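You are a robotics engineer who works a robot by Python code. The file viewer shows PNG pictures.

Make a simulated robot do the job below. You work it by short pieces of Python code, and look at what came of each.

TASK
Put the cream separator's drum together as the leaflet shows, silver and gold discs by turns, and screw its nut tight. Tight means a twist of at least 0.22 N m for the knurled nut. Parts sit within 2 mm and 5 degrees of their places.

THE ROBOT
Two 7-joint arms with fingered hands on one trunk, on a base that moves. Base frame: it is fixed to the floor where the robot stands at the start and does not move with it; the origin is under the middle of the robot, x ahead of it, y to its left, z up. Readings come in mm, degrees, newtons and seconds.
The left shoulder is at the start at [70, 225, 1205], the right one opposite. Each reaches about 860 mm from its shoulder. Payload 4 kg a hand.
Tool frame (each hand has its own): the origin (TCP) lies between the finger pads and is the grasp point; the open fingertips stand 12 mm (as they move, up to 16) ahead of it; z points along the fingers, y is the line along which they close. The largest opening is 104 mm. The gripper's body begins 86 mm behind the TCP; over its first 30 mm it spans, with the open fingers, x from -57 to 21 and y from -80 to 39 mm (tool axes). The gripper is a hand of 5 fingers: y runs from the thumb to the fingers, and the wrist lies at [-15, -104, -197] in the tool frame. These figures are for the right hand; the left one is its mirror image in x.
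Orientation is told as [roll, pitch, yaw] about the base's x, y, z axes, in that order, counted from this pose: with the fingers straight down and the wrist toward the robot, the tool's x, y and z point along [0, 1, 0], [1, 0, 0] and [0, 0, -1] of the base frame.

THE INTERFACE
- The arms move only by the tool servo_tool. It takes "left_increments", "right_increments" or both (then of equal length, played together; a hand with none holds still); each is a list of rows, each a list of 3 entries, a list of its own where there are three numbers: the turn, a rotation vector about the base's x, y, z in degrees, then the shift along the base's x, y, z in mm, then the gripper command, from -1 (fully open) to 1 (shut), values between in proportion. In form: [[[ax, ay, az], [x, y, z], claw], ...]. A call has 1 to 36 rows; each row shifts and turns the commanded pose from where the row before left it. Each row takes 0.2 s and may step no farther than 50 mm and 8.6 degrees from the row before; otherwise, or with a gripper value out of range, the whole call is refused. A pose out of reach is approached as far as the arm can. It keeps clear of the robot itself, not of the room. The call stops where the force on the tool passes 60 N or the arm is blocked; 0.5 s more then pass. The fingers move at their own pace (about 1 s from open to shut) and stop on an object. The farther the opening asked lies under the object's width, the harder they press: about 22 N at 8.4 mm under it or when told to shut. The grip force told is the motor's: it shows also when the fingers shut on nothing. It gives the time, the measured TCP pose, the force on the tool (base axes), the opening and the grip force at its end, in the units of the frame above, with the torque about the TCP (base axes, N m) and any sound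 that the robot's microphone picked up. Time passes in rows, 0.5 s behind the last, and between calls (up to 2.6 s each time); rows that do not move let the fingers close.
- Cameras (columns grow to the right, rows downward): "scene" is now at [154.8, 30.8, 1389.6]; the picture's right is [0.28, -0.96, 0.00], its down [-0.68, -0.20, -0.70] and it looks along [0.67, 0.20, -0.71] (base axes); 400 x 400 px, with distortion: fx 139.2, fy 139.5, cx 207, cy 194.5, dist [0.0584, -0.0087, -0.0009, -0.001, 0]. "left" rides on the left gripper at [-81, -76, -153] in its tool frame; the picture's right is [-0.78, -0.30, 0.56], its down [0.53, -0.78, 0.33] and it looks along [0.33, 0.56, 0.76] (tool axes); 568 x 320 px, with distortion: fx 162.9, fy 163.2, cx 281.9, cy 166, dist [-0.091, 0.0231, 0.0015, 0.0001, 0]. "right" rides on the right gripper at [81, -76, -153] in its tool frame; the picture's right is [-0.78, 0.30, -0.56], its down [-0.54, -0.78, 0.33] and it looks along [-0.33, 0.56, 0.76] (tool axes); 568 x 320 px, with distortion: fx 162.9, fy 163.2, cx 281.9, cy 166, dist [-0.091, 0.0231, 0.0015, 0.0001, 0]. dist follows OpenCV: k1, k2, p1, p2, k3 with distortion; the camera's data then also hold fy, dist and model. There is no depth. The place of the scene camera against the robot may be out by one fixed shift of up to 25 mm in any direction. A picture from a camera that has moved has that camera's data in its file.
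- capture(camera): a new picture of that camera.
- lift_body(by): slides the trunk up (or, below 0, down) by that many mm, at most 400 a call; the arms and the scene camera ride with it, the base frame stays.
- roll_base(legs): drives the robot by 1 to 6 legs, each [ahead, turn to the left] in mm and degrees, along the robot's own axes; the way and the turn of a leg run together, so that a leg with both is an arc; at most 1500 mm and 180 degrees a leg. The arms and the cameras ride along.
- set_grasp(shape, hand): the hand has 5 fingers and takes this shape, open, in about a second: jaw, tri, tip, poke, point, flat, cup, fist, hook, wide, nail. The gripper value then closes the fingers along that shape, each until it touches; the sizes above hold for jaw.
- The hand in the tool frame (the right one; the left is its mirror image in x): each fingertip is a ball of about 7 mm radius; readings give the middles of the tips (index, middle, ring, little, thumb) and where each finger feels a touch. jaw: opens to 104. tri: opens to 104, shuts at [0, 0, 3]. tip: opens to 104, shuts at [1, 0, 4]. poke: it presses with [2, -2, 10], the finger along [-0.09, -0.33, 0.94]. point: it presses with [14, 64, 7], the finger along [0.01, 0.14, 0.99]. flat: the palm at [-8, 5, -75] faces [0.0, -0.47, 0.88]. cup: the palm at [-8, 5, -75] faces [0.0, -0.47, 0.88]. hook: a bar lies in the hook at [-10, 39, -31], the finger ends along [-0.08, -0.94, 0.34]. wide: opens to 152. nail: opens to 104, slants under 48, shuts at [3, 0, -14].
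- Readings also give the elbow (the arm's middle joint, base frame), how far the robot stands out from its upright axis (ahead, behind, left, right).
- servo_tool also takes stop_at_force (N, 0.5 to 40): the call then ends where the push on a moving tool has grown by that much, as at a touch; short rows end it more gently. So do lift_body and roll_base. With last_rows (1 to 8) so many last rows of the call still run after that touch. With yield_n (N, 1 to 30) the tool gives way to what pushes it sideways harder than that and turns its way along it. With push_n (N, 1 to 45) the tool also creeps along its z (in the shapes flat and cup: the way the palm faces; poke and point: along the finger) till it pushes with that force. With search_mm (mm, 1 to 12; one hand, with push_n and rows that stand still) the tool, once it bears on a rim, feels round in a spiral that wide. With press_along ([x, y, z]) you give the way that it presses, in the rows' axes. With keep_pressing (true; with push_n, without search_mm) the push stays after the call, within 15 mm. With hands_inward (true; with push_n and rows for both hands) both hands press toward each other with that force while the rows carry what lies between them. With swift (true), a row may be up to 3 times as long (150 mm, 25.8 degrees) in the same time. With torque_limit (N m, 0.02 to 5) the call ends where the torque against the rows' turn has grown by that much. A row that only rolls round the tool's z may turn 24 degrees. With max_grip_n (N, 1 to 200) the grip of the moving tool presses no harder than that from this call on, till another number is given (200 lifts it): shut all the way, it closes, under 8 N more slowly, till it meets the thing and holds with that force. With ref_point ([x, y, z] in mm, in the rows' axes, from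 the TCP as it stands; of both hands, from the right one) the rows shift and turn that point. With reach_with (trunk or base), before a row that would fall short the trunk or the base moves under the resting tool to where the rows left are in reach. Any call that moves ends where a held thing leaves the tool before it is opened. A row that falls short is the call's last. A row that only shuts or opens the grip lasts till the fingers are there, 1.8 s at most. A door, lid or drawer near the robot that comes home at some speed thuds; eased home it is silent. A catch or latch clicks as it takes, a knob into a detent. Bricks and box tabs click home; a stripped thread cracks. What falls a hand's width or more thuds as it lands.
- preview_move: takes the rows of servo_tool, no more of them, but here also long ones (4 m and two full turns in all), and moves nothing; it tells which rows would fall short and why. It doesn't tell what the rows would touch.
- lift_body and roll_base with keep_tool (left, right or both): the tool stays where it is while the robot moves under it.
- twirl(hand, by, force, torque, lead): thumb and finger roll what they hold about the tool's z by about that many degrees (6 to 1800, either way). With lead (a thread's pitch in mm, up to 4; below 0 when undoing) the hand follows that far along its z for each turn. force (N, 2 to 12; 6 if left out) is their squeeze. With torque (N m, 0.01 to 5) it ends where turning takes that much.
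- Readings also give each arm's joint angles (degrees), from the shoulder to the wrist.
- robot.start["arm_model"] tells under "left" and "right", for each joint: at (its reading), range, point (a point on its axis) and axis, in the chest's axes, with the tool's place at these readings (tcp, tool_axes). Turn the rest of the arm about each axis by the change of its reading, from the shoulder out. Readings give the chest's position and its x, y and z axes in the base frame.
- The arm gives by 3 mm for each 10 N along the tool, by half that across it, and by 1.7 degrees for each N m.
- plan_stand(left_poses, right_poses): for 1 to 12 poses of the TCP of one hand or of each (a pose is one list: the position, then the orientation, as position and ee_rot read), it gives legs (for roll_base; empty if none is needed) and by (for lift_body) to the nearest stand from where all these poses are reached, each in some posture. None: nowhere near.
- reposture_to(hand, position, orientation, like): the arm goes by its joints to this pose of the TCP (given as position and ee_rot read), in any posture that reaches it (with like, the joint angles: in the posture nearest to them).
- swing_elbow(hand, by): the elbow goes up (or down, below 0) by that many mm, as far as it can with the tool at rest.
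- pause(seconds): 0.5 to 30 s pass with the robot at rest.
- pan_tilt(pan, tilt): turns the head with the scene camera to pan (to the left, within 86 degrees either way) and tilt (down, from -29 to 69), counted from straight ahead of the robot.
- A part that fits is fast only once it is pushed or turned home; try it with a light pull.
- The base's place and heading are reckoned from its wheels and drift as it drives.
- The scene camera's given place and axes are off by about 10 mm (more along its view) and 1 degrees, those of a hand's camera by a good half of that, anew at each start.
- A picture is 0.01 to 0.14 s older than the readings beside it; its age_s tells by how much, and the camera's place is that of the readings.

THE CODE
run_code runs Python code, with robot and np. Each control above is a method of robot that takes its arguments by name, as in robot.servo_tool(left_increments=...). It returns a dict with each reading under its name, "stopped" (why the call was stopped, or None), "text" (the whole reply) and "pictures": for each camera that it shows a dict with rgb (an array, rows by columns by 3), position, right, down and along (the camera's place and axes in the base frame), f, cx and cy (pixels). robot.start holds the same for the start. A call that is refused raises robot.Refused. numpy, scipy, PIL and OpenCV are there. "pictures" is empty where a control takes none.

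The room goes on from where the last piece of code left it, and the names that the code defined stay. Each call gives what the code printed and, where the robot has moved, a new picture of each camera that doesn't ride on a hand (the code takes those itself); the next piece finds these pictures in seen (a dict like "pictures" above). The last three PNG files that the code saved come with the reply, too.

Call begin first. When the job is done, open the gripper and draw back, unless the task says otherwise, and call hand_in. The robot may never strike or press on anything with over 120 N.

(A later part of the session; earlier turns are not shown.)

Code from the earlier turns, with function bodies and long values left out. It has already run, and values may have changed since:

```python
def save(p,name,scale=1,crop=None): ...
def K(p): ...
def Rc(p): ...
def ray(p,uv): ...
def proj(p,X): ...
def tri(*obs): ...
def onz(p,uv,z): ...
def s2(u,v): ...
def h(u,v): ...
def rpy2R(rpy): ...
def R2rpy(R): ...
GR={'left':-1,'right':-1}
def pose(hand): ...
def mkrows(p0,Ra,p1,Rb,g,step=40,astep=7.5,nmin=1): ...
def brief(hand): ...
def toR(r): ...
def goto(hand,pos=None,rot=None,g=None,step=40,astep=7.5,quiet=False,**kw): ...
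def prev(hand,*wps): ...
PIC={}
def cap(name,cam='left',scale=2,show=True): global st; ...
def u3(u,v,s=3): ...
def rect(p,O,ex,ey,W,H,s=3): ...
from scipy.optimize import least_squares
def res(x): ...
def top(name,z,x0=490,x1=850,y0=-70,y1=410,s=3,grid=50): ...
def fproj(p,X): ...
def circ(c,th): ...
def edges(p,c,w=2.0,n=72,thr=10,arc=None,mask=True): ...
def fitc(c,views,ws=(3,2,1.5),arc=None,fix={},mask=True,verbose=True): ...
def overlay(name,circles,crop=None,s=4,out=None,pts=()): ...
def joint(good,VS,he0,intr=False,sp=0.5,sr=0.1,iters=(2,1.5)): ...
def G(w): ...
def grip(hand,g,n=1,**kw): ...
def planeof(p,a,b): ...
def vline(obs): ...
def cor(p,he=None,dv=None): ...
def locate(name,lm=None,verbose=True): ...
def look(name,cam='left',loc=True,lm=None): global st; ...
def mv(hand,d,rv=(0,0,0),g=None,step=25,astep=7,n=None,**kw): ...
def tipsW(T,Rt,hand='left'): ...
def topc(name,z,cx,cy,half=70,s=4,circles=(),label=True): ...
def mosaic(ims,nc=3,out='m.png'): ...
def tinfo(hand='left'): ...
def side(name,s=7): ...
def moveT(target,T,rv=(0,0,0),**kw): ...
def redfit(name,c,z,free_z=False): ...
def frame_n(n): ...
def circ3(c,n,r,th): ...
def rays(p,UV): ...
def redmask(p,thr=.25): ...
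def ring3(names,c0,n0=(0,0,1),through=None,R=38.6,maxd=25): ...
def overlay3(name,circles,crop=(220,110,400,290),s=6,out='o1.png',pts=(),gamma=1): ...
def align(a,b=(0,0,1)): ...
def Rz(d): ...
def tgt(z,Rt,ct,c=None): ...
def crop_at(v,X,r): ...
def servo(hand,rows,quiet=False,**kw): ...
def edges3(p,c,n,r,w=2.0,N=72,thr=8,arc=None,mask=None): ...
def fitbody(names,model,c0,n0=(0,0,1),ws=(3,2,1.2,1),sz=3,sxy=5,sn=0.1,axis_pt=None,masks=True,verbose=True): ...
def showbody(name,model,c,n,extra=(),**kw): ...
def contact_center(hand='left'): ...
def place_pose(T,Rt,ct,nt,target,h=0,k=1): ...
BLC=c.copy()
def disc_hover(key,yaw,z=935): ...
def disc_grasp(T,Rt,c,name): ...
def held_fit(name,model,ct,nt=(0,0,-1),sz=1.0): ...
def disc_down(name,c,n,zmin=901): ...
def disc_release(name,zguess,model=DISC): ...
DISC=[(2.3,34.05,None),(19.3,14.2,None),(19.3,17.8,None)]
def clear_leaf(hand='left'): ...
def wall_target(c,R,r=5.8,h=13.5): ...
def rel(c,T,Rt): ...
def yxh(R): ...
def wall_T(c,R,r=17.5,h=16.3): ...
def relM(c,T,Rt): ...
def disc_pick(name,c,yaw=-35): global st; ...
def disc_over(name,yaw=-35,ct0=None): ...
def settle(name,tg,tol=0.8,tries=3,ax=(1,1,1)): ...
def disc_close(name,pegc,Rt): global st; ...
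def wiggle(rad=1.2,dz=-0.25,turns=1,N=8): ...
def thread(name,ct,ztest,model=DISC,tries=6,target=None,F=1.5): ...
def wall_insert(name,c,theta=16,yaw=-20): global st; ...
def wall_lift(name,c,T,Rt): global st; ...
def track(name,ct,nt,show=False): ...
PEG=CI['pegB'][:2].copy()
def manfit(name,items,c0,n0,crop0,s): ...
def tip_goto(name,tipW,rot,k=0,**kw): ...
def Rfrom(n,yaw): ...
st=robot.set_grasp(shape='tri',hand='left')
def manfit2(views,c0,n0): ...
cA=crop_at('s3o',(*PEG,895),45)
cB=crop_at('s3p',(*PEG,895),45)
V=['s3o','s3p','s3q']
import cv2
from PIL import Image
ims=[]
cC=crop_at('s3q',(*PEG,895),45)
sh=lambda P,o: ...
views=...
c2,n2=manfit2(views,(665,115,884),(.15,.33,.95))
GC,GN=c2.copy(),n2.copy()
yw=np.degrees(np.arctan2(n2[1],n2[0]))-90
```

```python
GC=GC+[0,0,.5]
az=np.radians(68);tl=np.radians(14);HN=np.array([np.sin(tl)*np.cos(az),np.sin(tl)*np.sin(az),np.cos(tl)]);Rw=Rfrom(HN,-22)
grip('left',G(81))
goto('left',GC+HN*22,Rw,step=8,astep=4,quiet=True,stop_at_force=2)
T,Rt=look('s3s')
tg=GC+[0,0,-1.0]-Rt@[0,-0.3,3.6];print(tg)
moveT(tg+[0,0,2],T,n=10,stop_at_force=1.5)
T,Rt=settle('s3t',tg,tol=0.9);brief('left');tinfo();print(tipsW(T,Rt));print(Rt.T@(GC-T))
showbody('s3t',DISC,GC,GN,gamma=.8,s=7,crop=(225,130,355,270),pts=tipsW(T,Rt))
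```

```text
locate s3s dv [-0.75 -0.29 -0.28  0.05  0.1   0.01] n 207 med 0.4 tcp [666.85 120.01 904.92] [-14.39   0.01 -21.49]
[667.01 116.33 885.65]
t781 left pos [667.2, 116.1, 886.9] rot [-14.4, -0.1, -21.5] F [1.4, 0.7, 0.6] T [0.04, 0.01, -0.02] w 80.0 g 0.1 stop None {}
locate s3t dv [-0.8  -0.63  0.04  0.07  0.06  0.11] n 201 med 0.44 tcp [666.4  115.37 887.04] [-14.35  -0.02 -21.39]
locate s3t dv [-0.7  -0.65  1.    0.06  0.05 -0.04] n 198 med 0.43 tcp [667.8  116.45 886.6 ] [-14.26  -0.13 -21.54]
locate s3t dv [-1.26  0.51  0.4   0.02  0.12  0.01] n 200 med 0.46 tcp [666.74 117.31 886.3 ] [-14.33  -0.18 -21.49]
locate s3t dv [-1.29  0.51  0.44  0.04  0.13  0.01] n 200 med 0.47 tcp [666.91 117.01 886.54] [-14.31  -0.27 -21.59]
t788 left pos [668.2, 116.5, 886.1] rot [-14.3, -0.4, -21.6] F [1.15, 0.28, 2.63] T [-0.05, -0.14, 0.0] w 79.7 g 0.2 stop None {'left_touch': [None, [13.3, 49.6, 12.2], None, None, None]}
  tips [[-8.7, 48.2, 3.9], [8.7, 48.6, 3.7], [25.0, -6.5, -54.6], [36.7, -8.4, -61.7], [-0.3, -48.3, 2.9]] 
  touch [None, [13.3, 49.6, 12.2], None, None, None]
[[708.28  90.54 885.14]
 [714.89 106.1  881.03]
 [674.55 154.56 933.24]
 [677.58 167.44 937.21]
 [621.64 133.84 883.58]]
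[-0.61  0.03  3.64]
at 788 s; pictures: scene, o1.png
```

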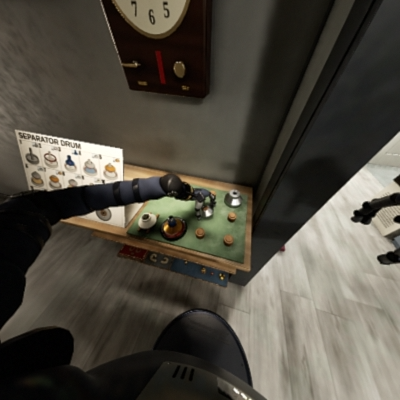

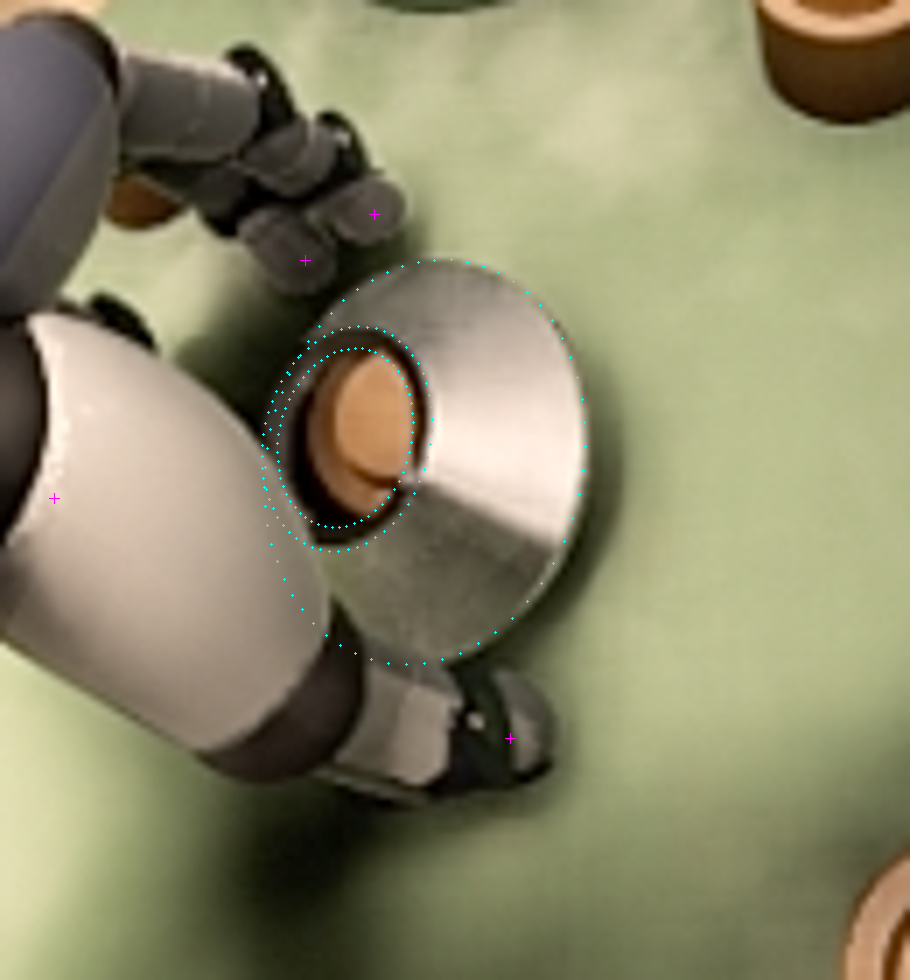

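```python
mv('left',[0,0,1.2],n=1)
T,Rt=look('s3u');print(Rt.T@(GC-T));brief('left')
for w in (74,70,66.5):
    grip('left',G(w),max_grip_n=4);brief('left');print('    ',st['left_fingertips'][0],st['left_fingertips'][1],st['left_fingertips'][4])
T,Rt=look('s3v');print(Rt.T@(GC-T));brief('left')
showbody('s3v',DISC,GC,GN,gamma=.8,s=7,crop=(225,130,355,270),pts=tipsW(T,Rt))
```

```text
t788 left pos [668.1, 116.7, 886.0] rot [-14.2, -0.3, -21.6] F [0.8, 0.5, 1.3] T [-0.04, -0.05, 0.03] w 79.6 g 0.0 stop None {'left_touch': [None, [13.2, 48.9, 12.5], None, None, None]}
locate s3u dv [-0.04  1.12 -0.63  0.06  0.13 -0.03] n 201 med 0.46 tcp [668.16 117.72 885.47] [-14.19  -0.06 -21.63]
[-1.97 -0.86  2.87]
t788 left pos [668.2, 116.6, 886.1] rot [-14.2, -0.2, -21.6] F [0.63, -0.59, 1.46] T [0.0, -0.1, -0.02] w 79.5 g 0.1 stop None {'left_touch': [None, [12.5, 48.0, 12.1], None, None, None]}
t789 left pos [668.1, 116.6, 886.1] rot [-14.2, -0.2, -21.6] F [0.5, -0.17, 1.29] T [0.0, -0.02, 0.02] w 71.8 g 0.1 stop None {'left_touch': [None, [12.5, 44.1, 12.2], None, None, None]}
     [-9.3, 42.1, 4.4] [8.9, 44.9, 4.3] [-0.5, -41.0, 3.3]
t790 left pos [667.4, 115.2, 887.3] rot [-14.2, -0.3, -21.6] F [0.69, 0.23, 1.43] T [-0.01, -0.06, -0.01] w 68.6 g 0.1 stop None {'left_touch': [None, [13.0, 43.4, 13.0], None, None, None]}
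     [-9.3, 42.1, 4.4] [9.2, 41.6, 4.3] [-0.7, -43.2, 3.0]
t791 left pos [666.5, 116.0, 886.3] rot [-14.2, -0.2, -21.6] F [0.38, 0.13, 1.22] T [0.0, -0.07, 0.05] w 66.4 g 0.0 stop None {'left_touch': [None, [13.0, 41.0, 11.8], None, None, None]}
     [-8.9, 39.8, 3.5] [8.7, 40.4, 4.1] [0.4, -40.8, 3.6]
locate s3v dv [-0.05  1.1  -0.66  0.04  0.13 -0.04] n 201 med 0.46 tcp [666.55 117.1  885.74] [-14.21  -0.06 -21.64]
[-0.76  0.41  2.85]
t792 left pos [666.6, 116.0, 886.4] rot [-14.2, -0.2, -21.6] F [0.25, 0.29, 1.22] T [-0.01, -0.04, 0.01] w 65.0 g 0.1 stop None {'left_touch': [None, [13.6, 39.9, 12.6], None, None, None]}
at 791 s; pictures: scene, o1.png
```

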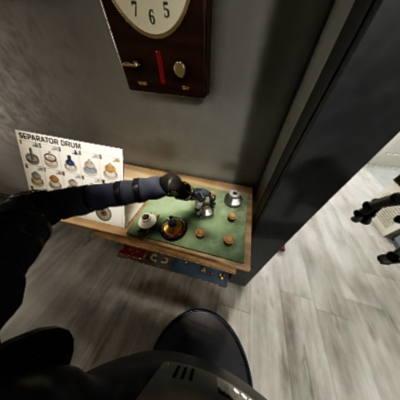

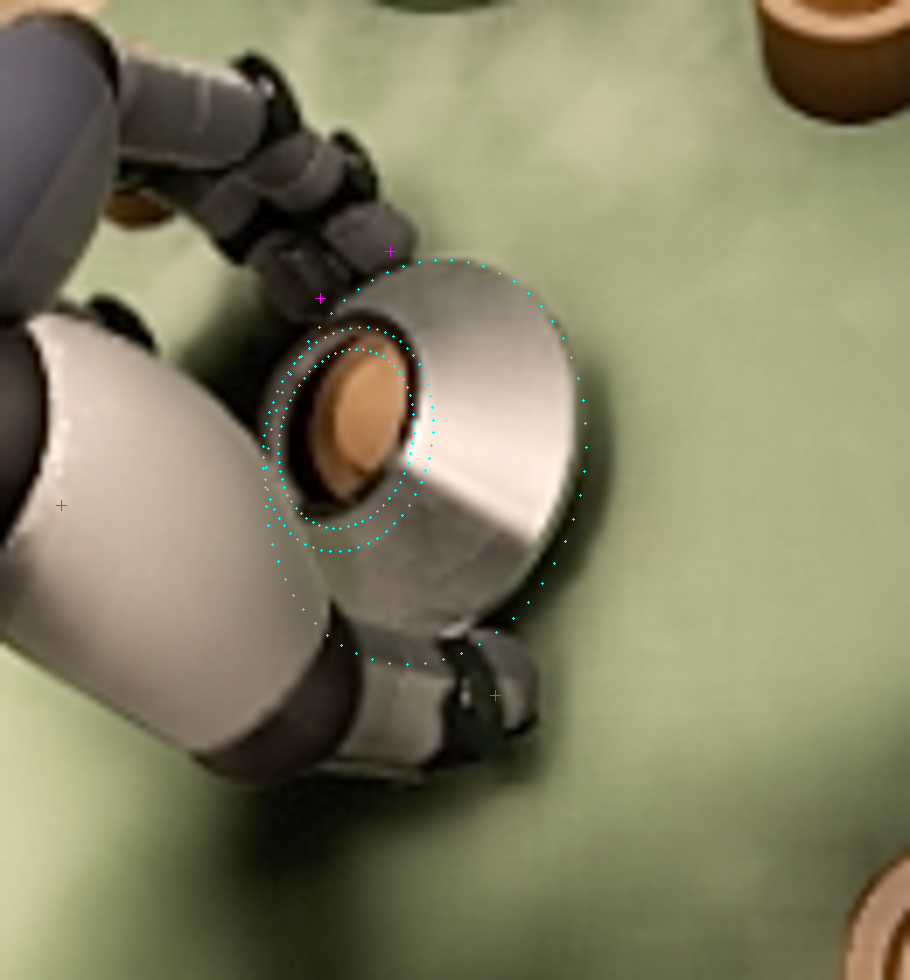

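```python
mv('left',[0,0,1.0],n=1,quiet=True);grip('left',G(86))
mv('left',HN*50,step=8,quiet=True);brief('left')
T,Rt=look('s3w')
goto('left',[690,185,965],[0,0,-15],quiet=True,step=15,astep=5);T,Rt=look('s3x')
V=['s3w','s3x']
DISCt=[(19.3,14.2,None),(19.3,17.8,None),(1.2,34.2,None)]
def lean(azd,tl=19.3):
    a=np.radians(azd);t=np.radians(tl);u=np.array([np.cos(a),np.sin(a),0]);return np.r_[PEG,883.3]+u*3.8,u*np.sin(t)+[0,0,np.cos(t)]
for azd in (20,45,68):
    c2,n2=fitbody(V,DISCt,*lean(azd),sz=1,sn=.2,ws=(3,2,1.2,1));print('hole',c2+19*n2,'az',np.degrees(np.arctan2(n2[1],n2[0])))
mosaic([showbody(v,DISC,c2,n2,crop=crop_at(v,(*PEG,895),45),s=7,out=None,gamma=.8) for v in V],2)
```

```text
t795 left pos [672.9, 126.6, 936.7] rot [-14.4, -0.1, -21.6] F [-0.3, 0.3, -0.1] T [-0.01, 0.04, 0.0] w 84.8 g 0.0 stop None {}
locate s3w dv [-0.25 -0.08  0.71 -0.03  0.1  -0.03] n 215 med 0.41 tcp [672.65 126.52 937.01] [-14.47  -0.02 -21.63]
locate s3x dv [ 0.44  0.6   0.06  0.01  0.05 -0.08] n 267 med 0.45 tcp [691.44 186.1  964.96] [ -0.01  -0.05 -15.38]
body [669.38 115.93 882.02] n [0.208, 0.227, 0.951] tilt 17.9 pts 284 med 0.60
hole [673.33 120.25 900.1 ] az 47.56068998994062
body [669.39 115.93 881.99] n [0.208, 0.228, 0.951] tilt 17.9 pts 286 med 0.62
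hole [673.34 120.25 900.06] az 47.610014606976875
body [669.38 115.93 882.02] n [0.208, 0.227, 0.951] tilt 17.9 pts 286 med 0.61
hole [673.33 120.25 900.09] az 47.586315815965534
at 797 s; pictures: scene, m.png
```

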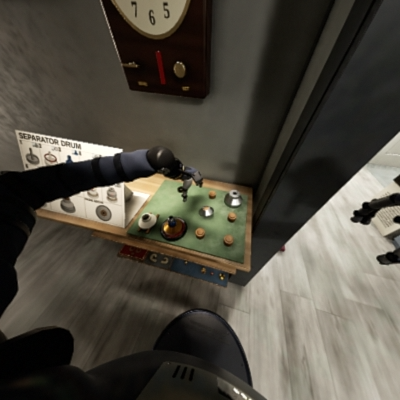

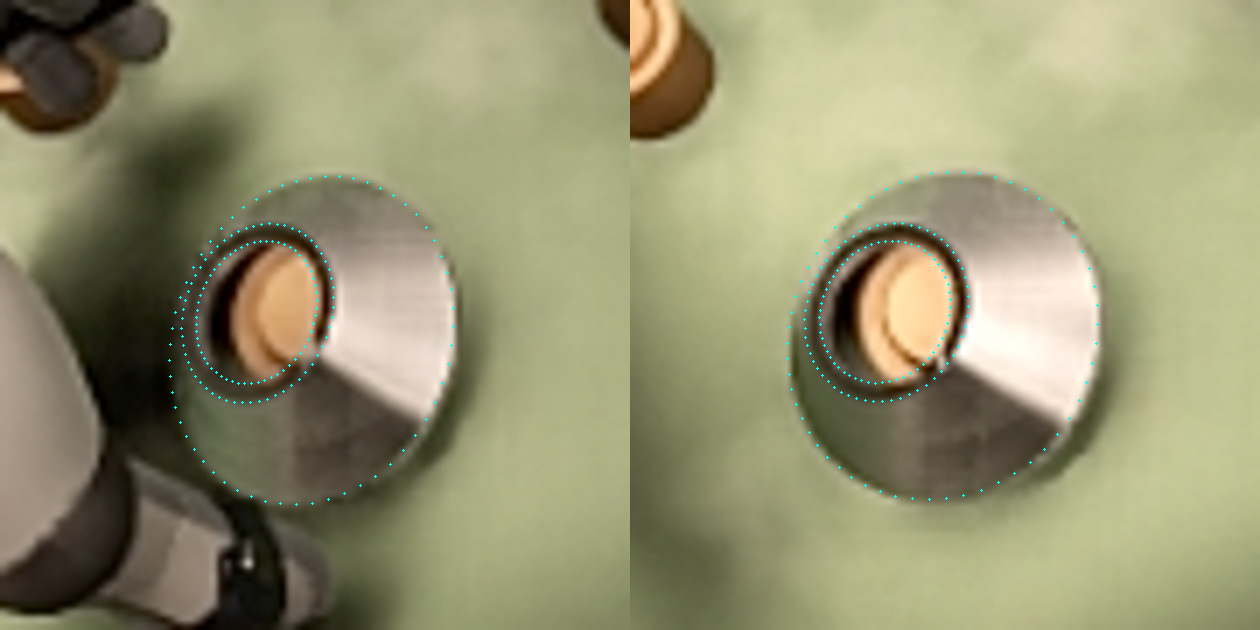

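```python
GC,GN=c2+[0,0,.3],n2.copy()
goto('left',[650,105,965],[0,0,-10],quiet=True,step=15,astep=5)
st=robot.set_grasp(shape='poke',hand='left');GR['left']=-1
st=robot.pause(seconds=.5);print(st['left_fingertips'])
u=-np.r_[GN[:2],0]/np.linalg.norm(GN[:2]);ud=u-GN*(u@GN);ud/=np.linalg.norm(ud)
wn=(ud+GN)/np.sqrt(2)
B0=GC+30*ud+7.1*GN+7.8*wn;print('ball at contact',B0,u)
def tip_to(name,tipW,n=None,k=0,**kw):
    T,Rt=look(name);tp=T+Rt@np.array(st['left_fingertips'][k]);return mv('left',np.array(tipW)-tp,n=n,**kw)
tip_to('s3y',B0+[0,0,18],step=8,quiet=True)
tip_to('s3y',B0+[0,0,4],n=7,stop_at_force=1.5)
T,Rt=look('s3y');print(tipsW(T,Rt)[0]-B0)
showbody('s3y',DISC,GC,GN,gamma=.8,s=7,crop=(225,130,355,270),pts=tipsW(T,Rt)[:1])
```

```text
[[-2.2, 1.6, 2.6], [9.0, -4.7, -46.8], [25.5, -7.2, -54.9], [37.3, -9.2, -61.6], [-5.6, -3.5, -40.6]]
ball at contact [649.21  93.85 905.26] [-0.67 -0.74 -0.  ]
locate s3y dv [ 0.41  0.17 -0.11 -0.05  0.04  0.04] n 247 med 0.43 tcp [648.01 104.47 963.29] [ 0.14 -0.07 -9.76]
locate s3y dv [ 0.49 -0.46 -0.61 -0.16 -0.04  0.07] n 226 med 0.43 tcp [649.29  96.34 924.59] [ 0.05 -0.16 -9.73]
t805 left pos [647.1, 98.1, 913.7] rot [0.2, -0.1, -9.8] F [0.6, 0.1, 0.0] T [0.0, -0.04, -0.01] w 0.2 g 0.0 stop None {}
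locate s3y dv [ 0.92 -0.18  0.25 -0.11  0.03  0.02] n 215 med 0.42 tcp [647.92  97.92 914.05] [ 0.09 -0.09 -9.78]
[-0.08  1.64  6.2 ]
at 806 s; pictures: scene, o1.png
```

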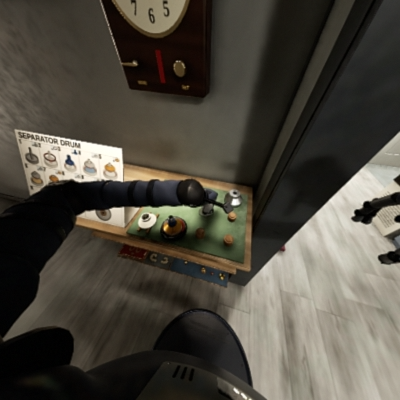

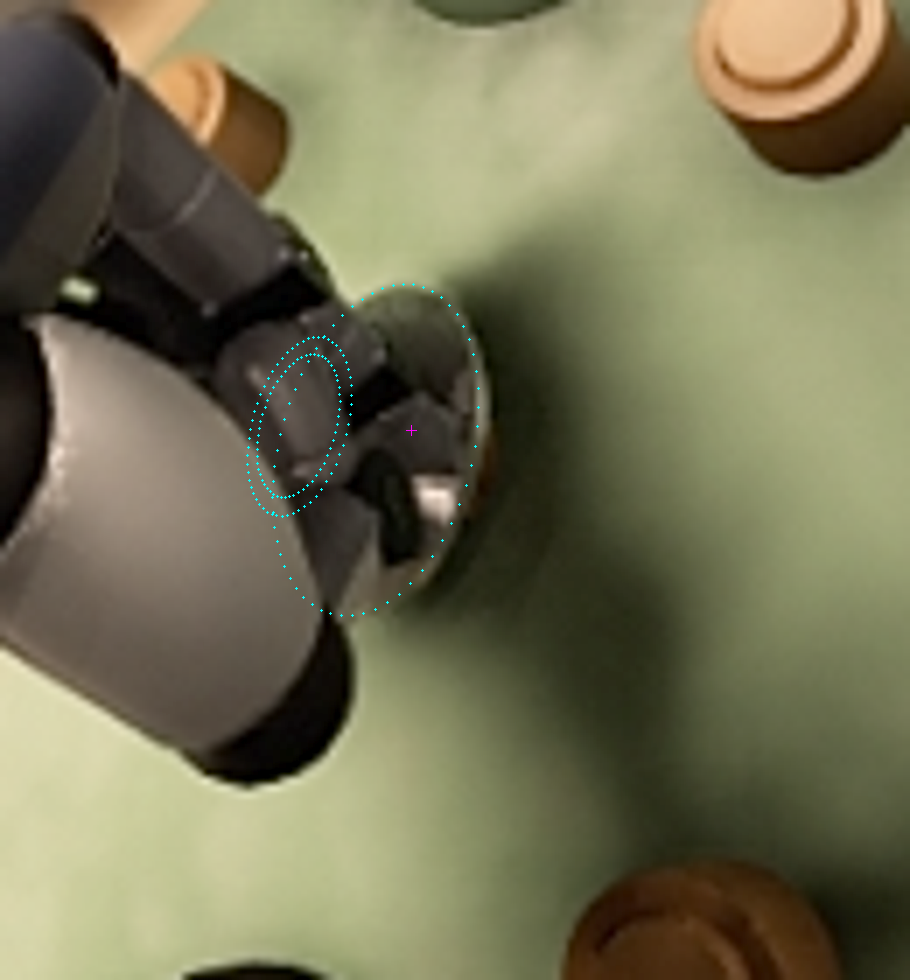

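```python
ims=[]
for k,(du,dz) in enumerate([(0,0),(0.5,-2.2),(4,-4.5),(8.5,-7)]):
    tip_to('s3z',B0+u*du+[0,0,dz],n=4,stop_at_force=2.5)
    T,Rt=look('s3z%d'%k);d=tipsW(T,Rt)[0]-B0;print('   u %.1f z %.1f'%(d@u,d[2]),st['left_mean force'],st.get('left_touch'))
    ims.append(overlay3('s3z%d'%k,[(GC+2.3*GN,GN,34.05),((*PEG,886.3),(0,0,1),34.05)],gamma=.7,s=5,crop=crop_at('s3z%d'%k,(*PEG,890),45),out=None))
mosaic(ims,2)
```

```text
locate s3z dv [ 0.94 -0.12  0.33 -0.1   0.03  0.03] n 217 med 0.42 tcp [647.94  97.98 914.13] [ 0.1  -0.08 -9.77]
t807 left pos [645.6, 94.2, 907.8] rot [0.2, -0.2, -9.9] F [-0.2, -0.3, 1.1] T [-0.01, -0.01, 0.04] w 0.2 g 0.0 stop None {'left_touch': [[2.8, 1.7, 9.6], None, None, None, None]}
locate s3z0 dv [ 0.75 -0.22 -0.87 -0.09  0.04  0.03] n 216 med 0.42 tcp [646.35  93.98 906.93] [ 0.1  -0.08 -9.87]
   u 3.5 z -0.7 [-0.38, -0.24, 1.16] [[2.9, 1.0, 10.0], None, None, None, None]
locate s3z dv [ 0.76 -0.17 -0.87 -0.1   0.03  0.05] n 213 med 0.43 tcp [646.36  94.13 906.93] [ 0.1  -0.09 -9.75]
t810 left pos [649.0, 96.0, 906.9] rot [0.2, -0.1, -9.9] F [-2.0, -1.9, 2.3] T [0.0, 0.01, 0.03] w 0.2 g 0.0 stop None {'left_touch': [[3.3, 0.0, 8.7], None, None, None, None]}
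locate s3z1 dv [-1.39 -0.67 -0.12 -0.12  0.04  0.11] n 220 med 0.45 tcp [647.31  95.23 906.78] [ 0.08 -0.08 -9.79]
   u 3.7 z -1.0 [-2.34, -1.21, 2.18] [[3.2, 0.0, 9.4], None, None, None, None]
locate s3z dv [-1.29 -0.53 -0.44 -0.12  0.06  0.14] n 216 med 0.45 tcp [647.91  95.97 906.06] [ 0.08 -0.06 -9.66]
t814 left pos [652.9, 93.6, 903.4] rot [0.2, -0.1, -9.8] F [-0.4, -0.9, -0.7] T [0.0, 0.05, 0.02] w 0.2 g 0.0 stop None {'left_touch': [[2.2, -4.0, 7.6], None, None, None, None]}
locate s3z2 dv [ 0.15  0.13  0.22 -0.15  0.01  0.16] n 218 med 0.42 tcp [652.95  93.93 903.52] [ 0.05 -0.12 -9.64]
   u 1.9 z -2.7 [-0.39, -0.49, 0.41] [[1.6, -1.1, 7.5], None, None, None, None]
locate s3z dv [-0.22 -0.32  0.38 -0.12  0.02  0.14] n 217 med 0.42 tcp [652.18  92.18 903.98] [ 0.08 -0.1  -9.76]
t816 left pos [645.7, 91.2, 899.0] rot [0.2, -0.2, -9.9] F [-1.2, -1.1, 1.1] T [-0.02, 0.01, -0.02] w 0.2 g 0.2 stop None {'left_touch': [[3.3, 10.0, 5.7], None, [32.2, 25.1, -26.9], None, None]}
locate s3z3 dv [-0.77  0.31  0.   -0.13  0.    0.1 ] n 218 med 0.42 tcp [645.33  91.61 898.6 ] [ 0.07 -0.12 -9.7 ]
   u 5.9 z -8.9 [-0.58, -0.14, 0.11] [[2.6, 7.7, 4.2], None, None, None, None]
at 817 s; pictures: scene, m.png
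```

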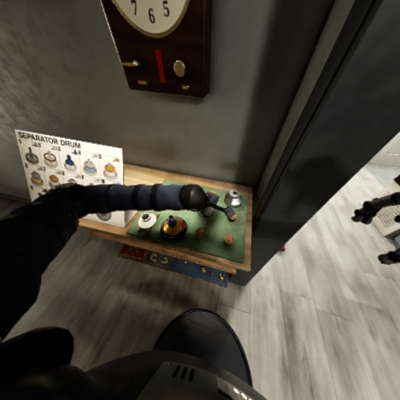

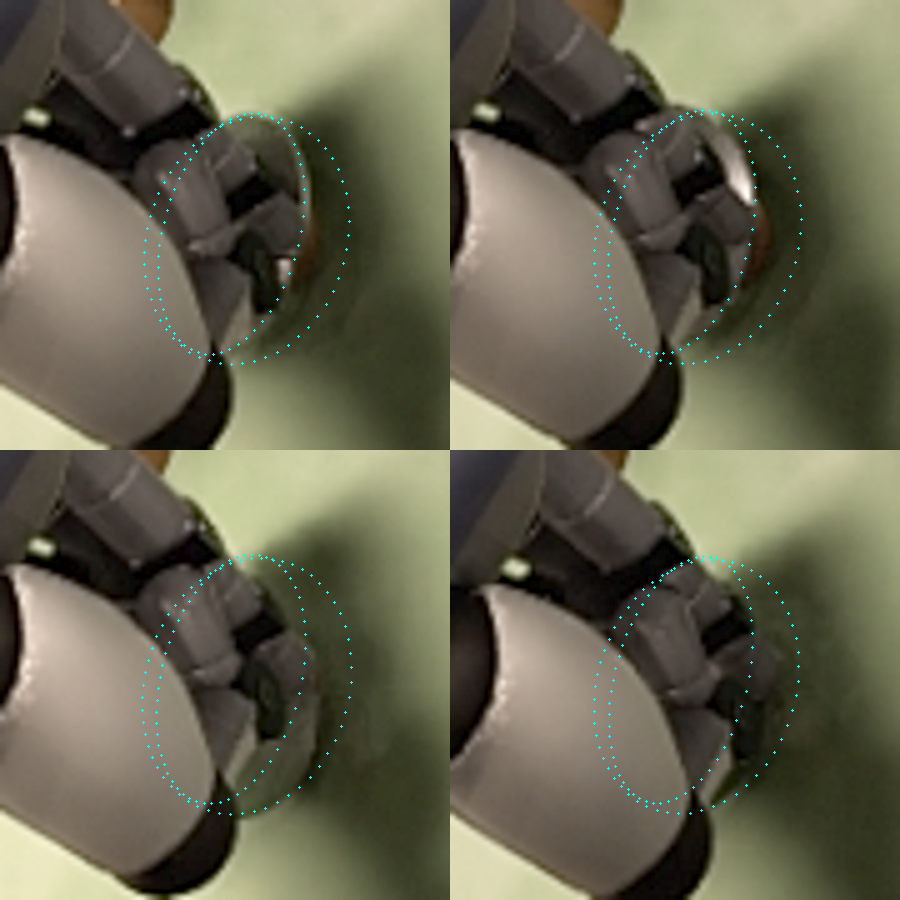

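```python
mv('left',u*2+[0,0,8],n=8);
mv('left',[0,0,45],step=5)
T,Rt=look('s4a')
goto('left',[690,185,965],[0,0,-15],quiet=True,step=15,astep=5);T,Rt=look('s4b')
V=['s4a','s4b']
c2,n2=fitbody(['s4b'],DISCt,(*PEG,884),sz=1,sn=.2,ws=(5,4,3,2,1.2,1));print('hole',c2+19*n2,'az',np.degrees(np.arctan2(n2[1],n2[0])))
mosaic([showbody(v,DISC,c2,n2,crop=crop_at(v,(*PEG,895),50),s=7,out=None,gamma=.8) for v in V],2)
```

```text
t820 left pos [644.1, 91.2, 906.8] rot [0.2, -0.1, -9.8] F [0.2, 0.4, -0.6] T [0.02, 0.02, 0.0] w 0.2 g 0.0 stop None {}
t822 left pos [644.6, 91.2, 952.0] rot [0.2, -0.1, -9.9] F [-0.9, -0.3, 0.5] T [0.02, 0.01, 0.0] w 0.2 g 0.0 stop None {}
locate s4a dv [-0.27  0.41 -0.2  -0.02  0.09  0.07] n 241 med 0.46 tcp [644.23  92.01 951.6 ] [ 0.16 -0.01 -9.73]
locate s4b dv [-0.24 -0.25 -0.62  0.02  0.08 -0.06] n 265 med 0.45 tcp [691.26 183.45 963.18] [  0.3    0.38 -14.86]
body [662.7  116.32 882.47] n [-0.389, -0.249, 0.887] tilt 27.5 pts 118 med 0.72
hole [655.31 111.59 899.32] az -147.40961268530899
at 825 s; pictures: scene, m.png
```

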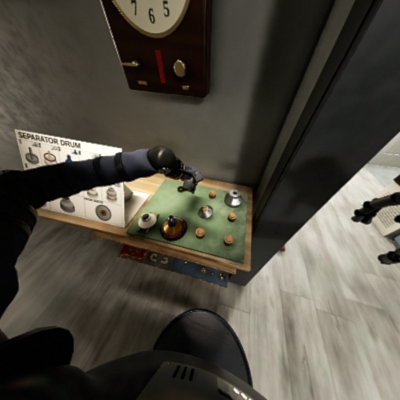

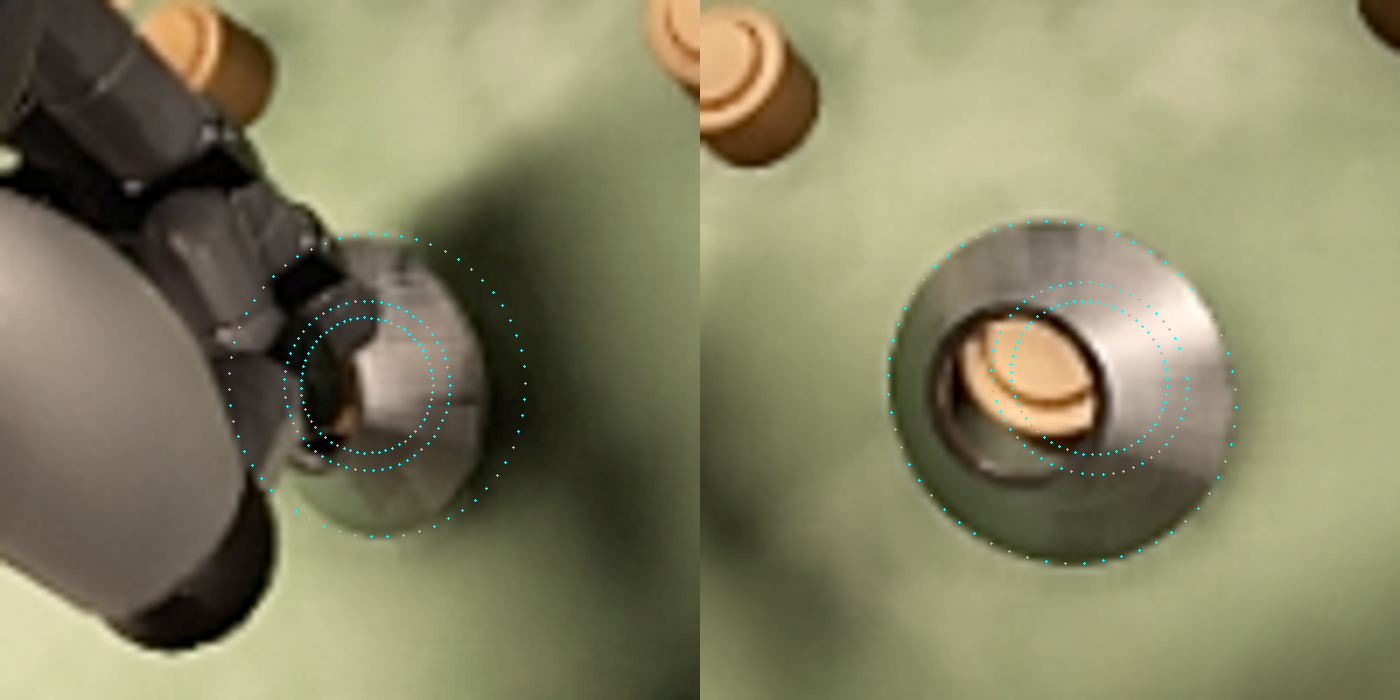

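```python
st=robot.set_grasp(shape='tri',hand='left');GR['left']=-1
grip('left',G(82))
goto('left',[650,150,950],[0,0,22],quiet=True,step=15,astep=6);T,Rt=look('s4c')
V=['s4a','s4b','s4c']
for azd in (100,115,130):
    c2,n2=fitbody(V[1:],DISCt,*lean(azd),sz=1,sn=.2,ws=(3,2,1.2,1));print('hole',c2+19*n2,'az',np.degrees(np.arctan2(n2[1],n2[0])),'low',c2[2]-34*np.hypot(*n2[:2]))
mosaic([showbody(v,DISC,c2,n2,crop=crop_at(v,(*PEG,895),45),s=6,out=None,gamma=.8) for v in V],3)
```

```text
locate s4c dv [ 0.24 -0.67 -0.45 -0.07  0.05  0.03] n 325 med 0.46 tcp [649.24 148.43 950.95] [-0.24 -0.23 21.63]
body [663.12 118.14 883.84] n [-0.099, 0.31, 0.946] tilt 19.0 pts 277 med 0.63
hole [661.25 124.03 901.81] az 107.64130021478879 low 872.7843079846494
body [663.12 118.15 883.83] n [-0.099, 0.31, 0.946] tilt 19.0 pts 277 med 0.64
hole [661.25 124.04 901.8 ] az 107.6561305107323 low 872.7780070784657
body [663.21 118.08 883.43] n [-0.103, 0.301, 0.948] tilt 18.6 pts 270 med 0.62
hole [661.25 123.81 901.44] az 108.84852432406177 low 872.6048911529159
at 829 s; pictures: scene, m.png
```

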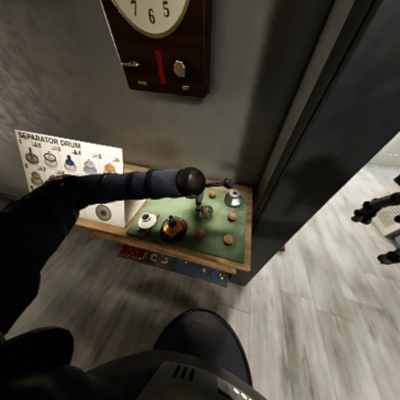

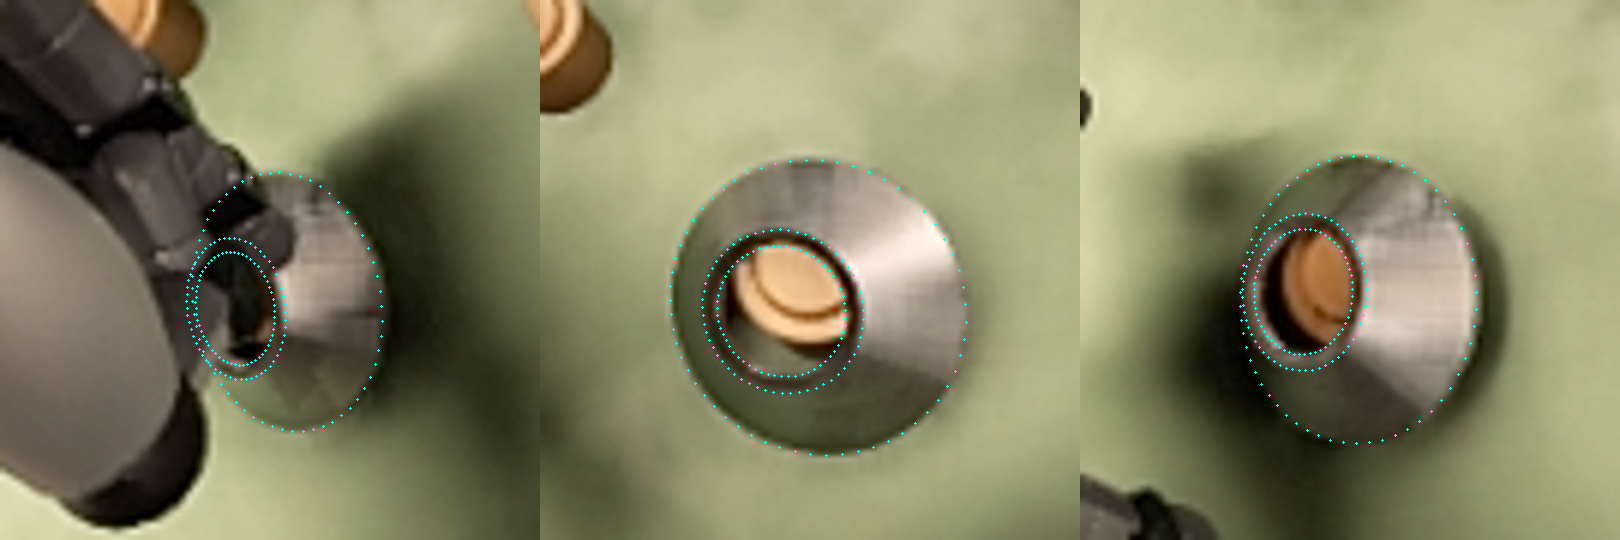

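```python
GC,GN=np.array([663.17,118.1,883.5]),np.array([-0.1,0.305,0.947]);GN/=np.linalg.norm(GN)
az=np.radians(100);tl=np.radians(6);HN=np.array([np.sin(tl)*np.cos(az),np.sin(tl)*np.sin(az),np.cos(tl)]);Rw=Rfrom(HN,13)
goto('left',GC+HN*24,Rw,step=8,astep=4,quiet=True,stop_at_force=2)
T,Rt=look('s4d')
tg=np.r_[GC[:2],881.9]-Rt@[0,-0.3,3.8];print(tg)
moveT(tg+[0,0,1.5],T,n=12,stop_at_force=1.5)
T,Rt=settle('s4e',tg,tol=0.9);brief('left');tinfo();print(tipsW(T,Rt));print(Rt.T@(GC-T))
showbody('s4e',DISC,GC,GN,gamma=.8,s=7,crop=(225,130,355,270),pts=tipsW(T,Rt))
```

```text
locate s4d dv [-0.04 -0.19 -1.32  0.02  0.07  0.05] n 264 med 0.5 tcp [663.26 121.81 904.98] [-5.96  0.47 13.15]
[663.4  118.56 885.68]
t835 left pos [663.6, 118.8, 887.7] rot [-6.0, 0.4, 13.1] F [-0.2, 0.4, -0.5] T [-0.02, -0.01, 0.0] w 82.3 g 0.0 stop None {}
locate s4e dv [-0.17 -0.5  -0.4  -0.05  0.03  0.14] n 244 med 0.67 tcp [663.53 118.2  887.6 ] [-6.05  0.44 13.24]
locate s4e dv [-0.51 -0.45 -0.31 -0.21 -0.09  0.08] n 236 med 0.65 tcp [662.39 116.75 886.99] [-6.22  0.36 13.18]
locate s4e dv [-0.43 -1.29 -0.54 -0.1   0.01  0.07] n 235 med 0.67 tcp [664.87 117.21 885.96] [-6.1   0.43 13.17]
locate s4e dv [ 0.08 -1.   -0.41 -0.05 -0.05  0.08] n 239 med 0.69 tcp [662.18 119.2  885.59] [-6.06  0.37 13.18]
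t841 left pos [662.1, 120.2, 886.0] rot [-6.0, 0.4, 13.1] F [-0.06, -0.02, -0.35] T [0.0, 0.01, 0.01] w 82.3 g 0.1 stop None {}
  tips [[-7.8, 48.2, 3.5], [9.6, 48.0, 4.2], [24.8, -6.5, -55.4], [35.9, -7.2, -62.2], [0.6, -47.6, 3.7]] 
  touch None
[[710.94 122.27 882.62]
 [706.8  139.   880.09]
 [649.22 147.5  938.1 ]
 [645.89 158.8  943.7 ]
 [615.76 108.55 882.15]]
[-1.07  0.73  2.21]
at 841 s; pictures: scene, o1.png
```

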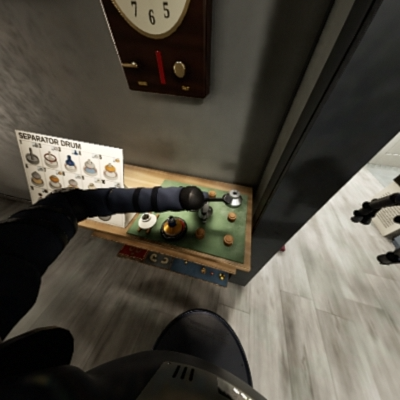

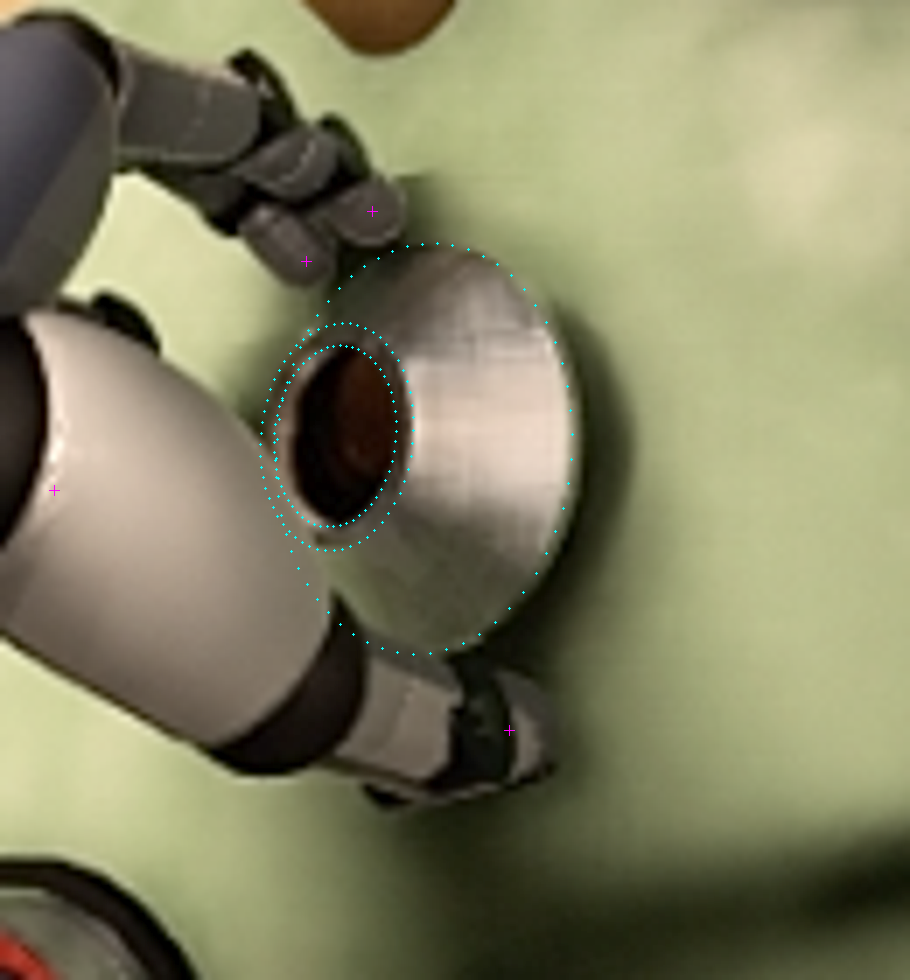

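```python
grip('left',G(76),max_grip_n=6);brief('left');grip('left',G(56),max_grip_n=6)
T,Rt=look('s4f');brief('left');tinfo()
c2,n2=fitbody(['s4f'],DISCt,GC,GN,sz=1,sn=.2,ws=(3,2,1));print(Rt.T@(c2-T),Rt.T@n2)
showbody('s4f',DISC,c2,n2,gamma=.8,s=7,crop=(225,130,355,270),pts=tipsW(T,Rt))
```

```text
t842 left pos [662.1, 120.2, 886.0] rot [-6.0, 0.4, 13.1] F [0.32, -0.04, -0.03] T [0.04, 0.01, 0.05] w 74.6 g 0.0 stop None {'left_touch': [None, [13.0, 45.3, 12.4], None, None, None]}
locate s4f dv [ 0.08 -1.03 -0.52 -0.06 -0.06  0.07] n 243 med 0.69 tcp [662.18 119.17 885.38] [-6.07  0.36 13.17]
t844 left pos [662.1, 120.2, 885.9] rot [-6.0, 0.4, 13.1] F [-0.34, -0.21, -0.09] T [0.01, 0.02, 0.01] w 62.3 g 5.5 stop None {'left_touch': [[-7.7, 33.0, -1.4], [6.4, 32.3, 3.2], None, None, [0.0, -32.8, 2.0]]}
  tips [[-8.8, 36.3, 3.7], [9.0, 36.8, 4.2], [25.0, -7.0, -63.8], [36.5, -7.8, -69.1], [-0.2, -39.4, 2.4]] 
  touch [[-7.7, 33.0, -1.4], [6.4, 32.3, 3.2], None, None, [0.0, -32.8, 2.0]]
body [666.55 118.99 880.87] n [-0.168, 0.366, 0.915] tilt 23.8 pts 125 med 0.66
[-0.69  4.24  4.57] [ 0.3  -0.09 -0.95]
at 844 s; pictures: scene, o1.png
```

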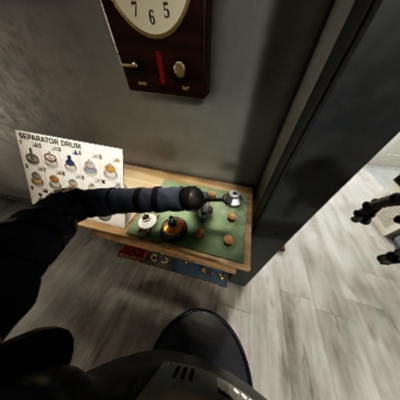

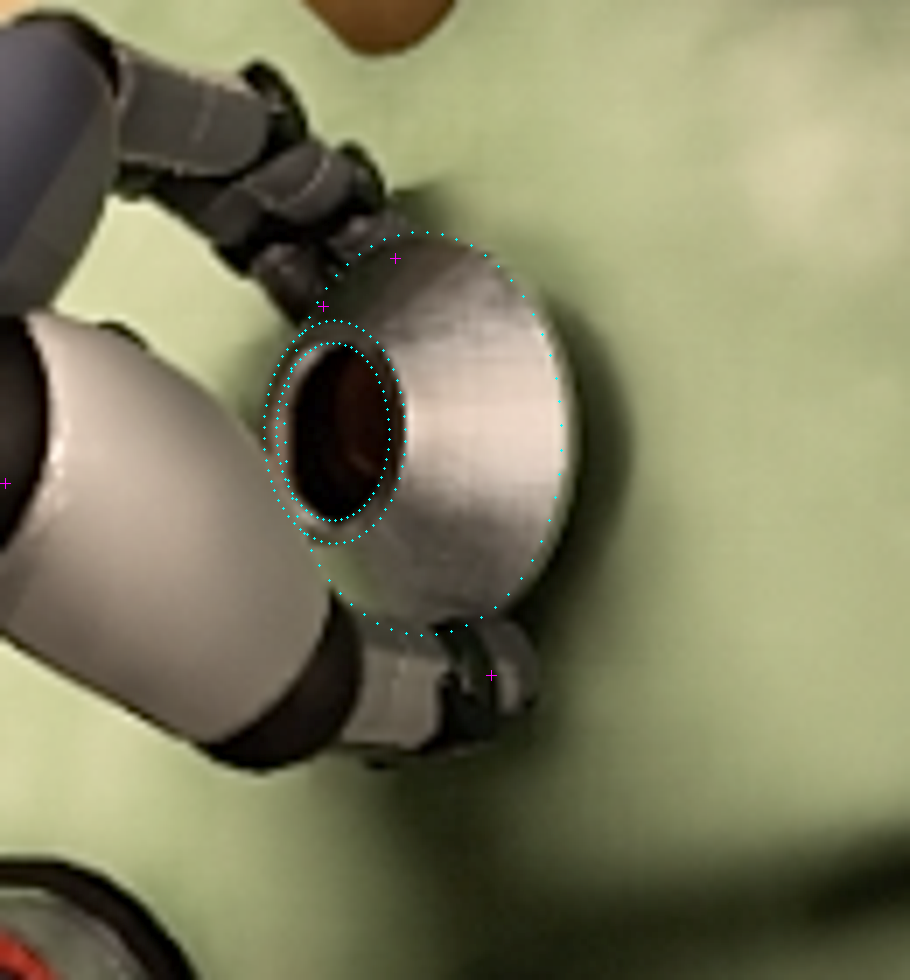

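```python
mv('left',[0,0,14],n=7);tinfo()
mv('left',[0,0,25],n=6,quiet=True)
P=[]
for k in range(4):
    st=robot.pause(seconds=.5);t=st['left_touch'];P.append([t[0],t[1],t[4]])
P=np.mean(P,0);nn=np.cross(P[1]-P[0],P[2]-P[0]);nn/=np.linalg.norm(nn);nn*=-np.sign(nn[2]);print(P,nn)
T,Rt=look('s4g')
c0=T+Rt@[0,0,2.5]
c2,n2=fitbody(['s4g'],DISCt,c0,Rt@nn,sz=.7,sxy=1,sn=.2,ws=(3,2,1));print(Rt.T@(c2-T),Rt.T@n2)
showbody('s4g',DISC,c2,n2,gamma=.8,s=7,crop=(225,130,355,270),pts=tipsW(T,Rt))
```

```text
t846 left pos [662.8, 119.2, 898.2] rot [-6.0, 0.4, 13.1] F [-0.1, 0.3, 0.1] T [-0.01, -0.01, 0.02] w 62.3 g 5.8 stop None {'left_touch': [[-8.5, 32.8, -2.4], [6.3, 31.9, 2.8], None, None, [0.0, -33.0, 3.3]]}
  tips [[-8.8, 36.3, 3.7], [9.0, 36.8, 4.2], [25.5, -4.5, -64.9], [36.3, -5.1, -70.6], [-0.2, -39.4, 2.4]] 
  touch [[-8.5, 32.8, -2.4], [6.3, 31.9, 2.8], None, None, [0.0, -33.0, 3.3]]
[[ -8.03  33.2   -2.  ]
 [  7.    31.7    2.9 ]
 [  0.05 -32.98   3.2 ]] [ 0.31 -0.04 -0.95]
locate s4g dv [ 0.35 -1.09 -0.59  0.04  0.04  0.12] n 294 med 0.49 tcp [663.05 119.61 924.91] [-5.95  0.43 13.22]
body [665.35 119.16 922.23] n [-0.146, 0.391, 0.909] tilt 24.7 pts 120 med 0.82
[-0.68  2.16  2.75] [ 0.32 -0.06 -0.95]
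at 850 s; pictures: scene, o1.png
```

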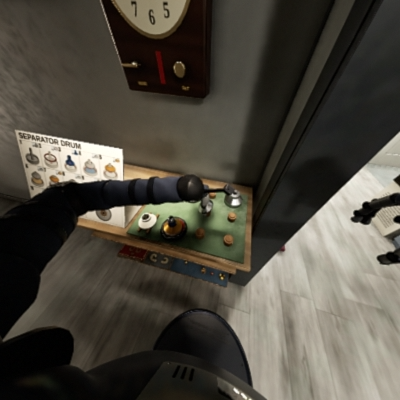

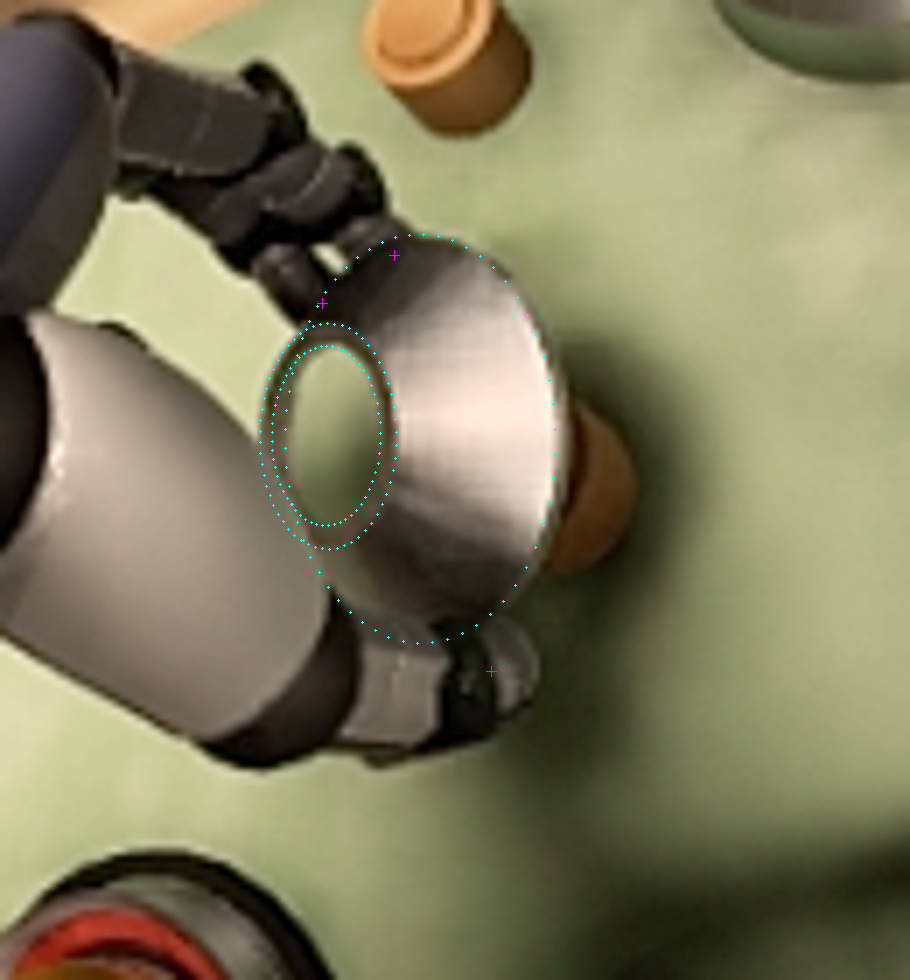

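```python
def Rlevel(nt_,yaw):
    nt_=np.array(nt_,float)/np.linalg.norm(nt_);y=np.array([0,1.,0]);y=y-nt_*(y@nt_);y/=np.linalg.norm(y);A=np.c_[y,np.cross(nt_,y),nt_]
    yw=np.array([np.cos(np.radians(yaw)),np.sin(np.radians(yaw)),0]);Bm=np.c_[yw,np.cross([0,0,1.],yw),[0,0,1.]]
    return Bm@A.T
nt=np.array([0.29,-0.04,-0.956]);ct=np.array([-0.3,0,2.7]);hole_t=ct+18*nt
Rw=Rlevel([0.21,-0.035,-0.98],-35)
mv('left',[0,0,25],step=10,quiet=True)
goto('left',[660,125,985],Rw,step=10,astep=4,quiet=True);tinfo()
goto('left',tgt(985,Rw,hole_t,BLC),Rw,step=15,quiet=True)
T,Rt=look('s4h');print(T+Rt@hole_t,Rt@nt,clear_leaf(),st['left_joint angles'])
moveT(tgt(930,Rt,hole_t,BLC),T,n=16,stop_at_force=2)
T,Rt=look('s4i');print(T+Rt@hole_t,Rt@nt);tinfo()
c2,n2=fitbody(['s4i'],DISCt,T+Rt@ct,Rt@nt,sz=.7,sxy=1,sn=.1,ws=(3,2,1));print(Rt.T@(c2-T),Rt.T@n2,'hole',c2+18*n2)
showbody('s4i',DISC,c2,n2,[((*BLC[:2],933.6),(0,0,1),13)],gamma=.7,s=7,crop=(225,130,355,270))
```

```text
tips [[-8.8, 36.3, 3.7], [9.0, 36.8, 4.2], [25.5, -4.5, -64.9], [36.3, -5.1, -70.6], [-0.2, -39.4, 2.4]] 
  touch [[-7.1, 33.5, -2.0], [6.9, 32.3, 3.3], None, None, [-0.2, -33.2, 3.1]]
locate s4h dv [-1.47  0.11 -0.22  0.05  0.08 -0.11] n 313 med 0.41 tcp [552.33 216.11 985.98] [ 12.09   2.39 -35.31]
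[ 553.28  217.6  1001.21] [0.05 0.07 1.  ] 217 [69.5, 72.2, -72.9, 143.1, 55.0, -70.9, 34.4]
t860 left pos [556.2, 214.8, 931.2] rot [12.5, 1.9, -35.1] F [0.0, -0.7, -1.1] T [-0.03, 0.01, -0.01] w 62.3 g 5.8 stop None {'left_touch': [[-7.9, 33.2, -3.4], [7.1, 31.9, 2.7], None, None, [-0.6, -32.9, 3.1]]}
locate s4i dv [-0.44 -0.71  1.1   0.04  0.04 -0.12] n 303 med 0.44 tcp [555.56 214.09 932.5 ] [ 12.51   1.96 -35.22]
[556.36 215.57 947.74] [0.04 0.07 1.  ]
  tips [[-8.8, 36.3, 3.7], [9.0, 36.8, 4.2], [25.5, -4.5, -64.9], [36.3, -5.1, -70.6], [-0.2, -39.4, 2.4]] 
  touch [[-8.2, 32.5, -2.6], [7.3, 32.0, 3.0], None, None, [0.1, -33.0, 3.1]]
body [555.36 213.69 929.82] n [-0.035, 0.128, 0.991] tilt 7.6 pts 82 med 0.72
[-1.01  0.16  2.51] [ 0.3  -0.14 -0.95] hole [554.73 216.   947.66]
at 861 s; pictures: scene, o1.png
```

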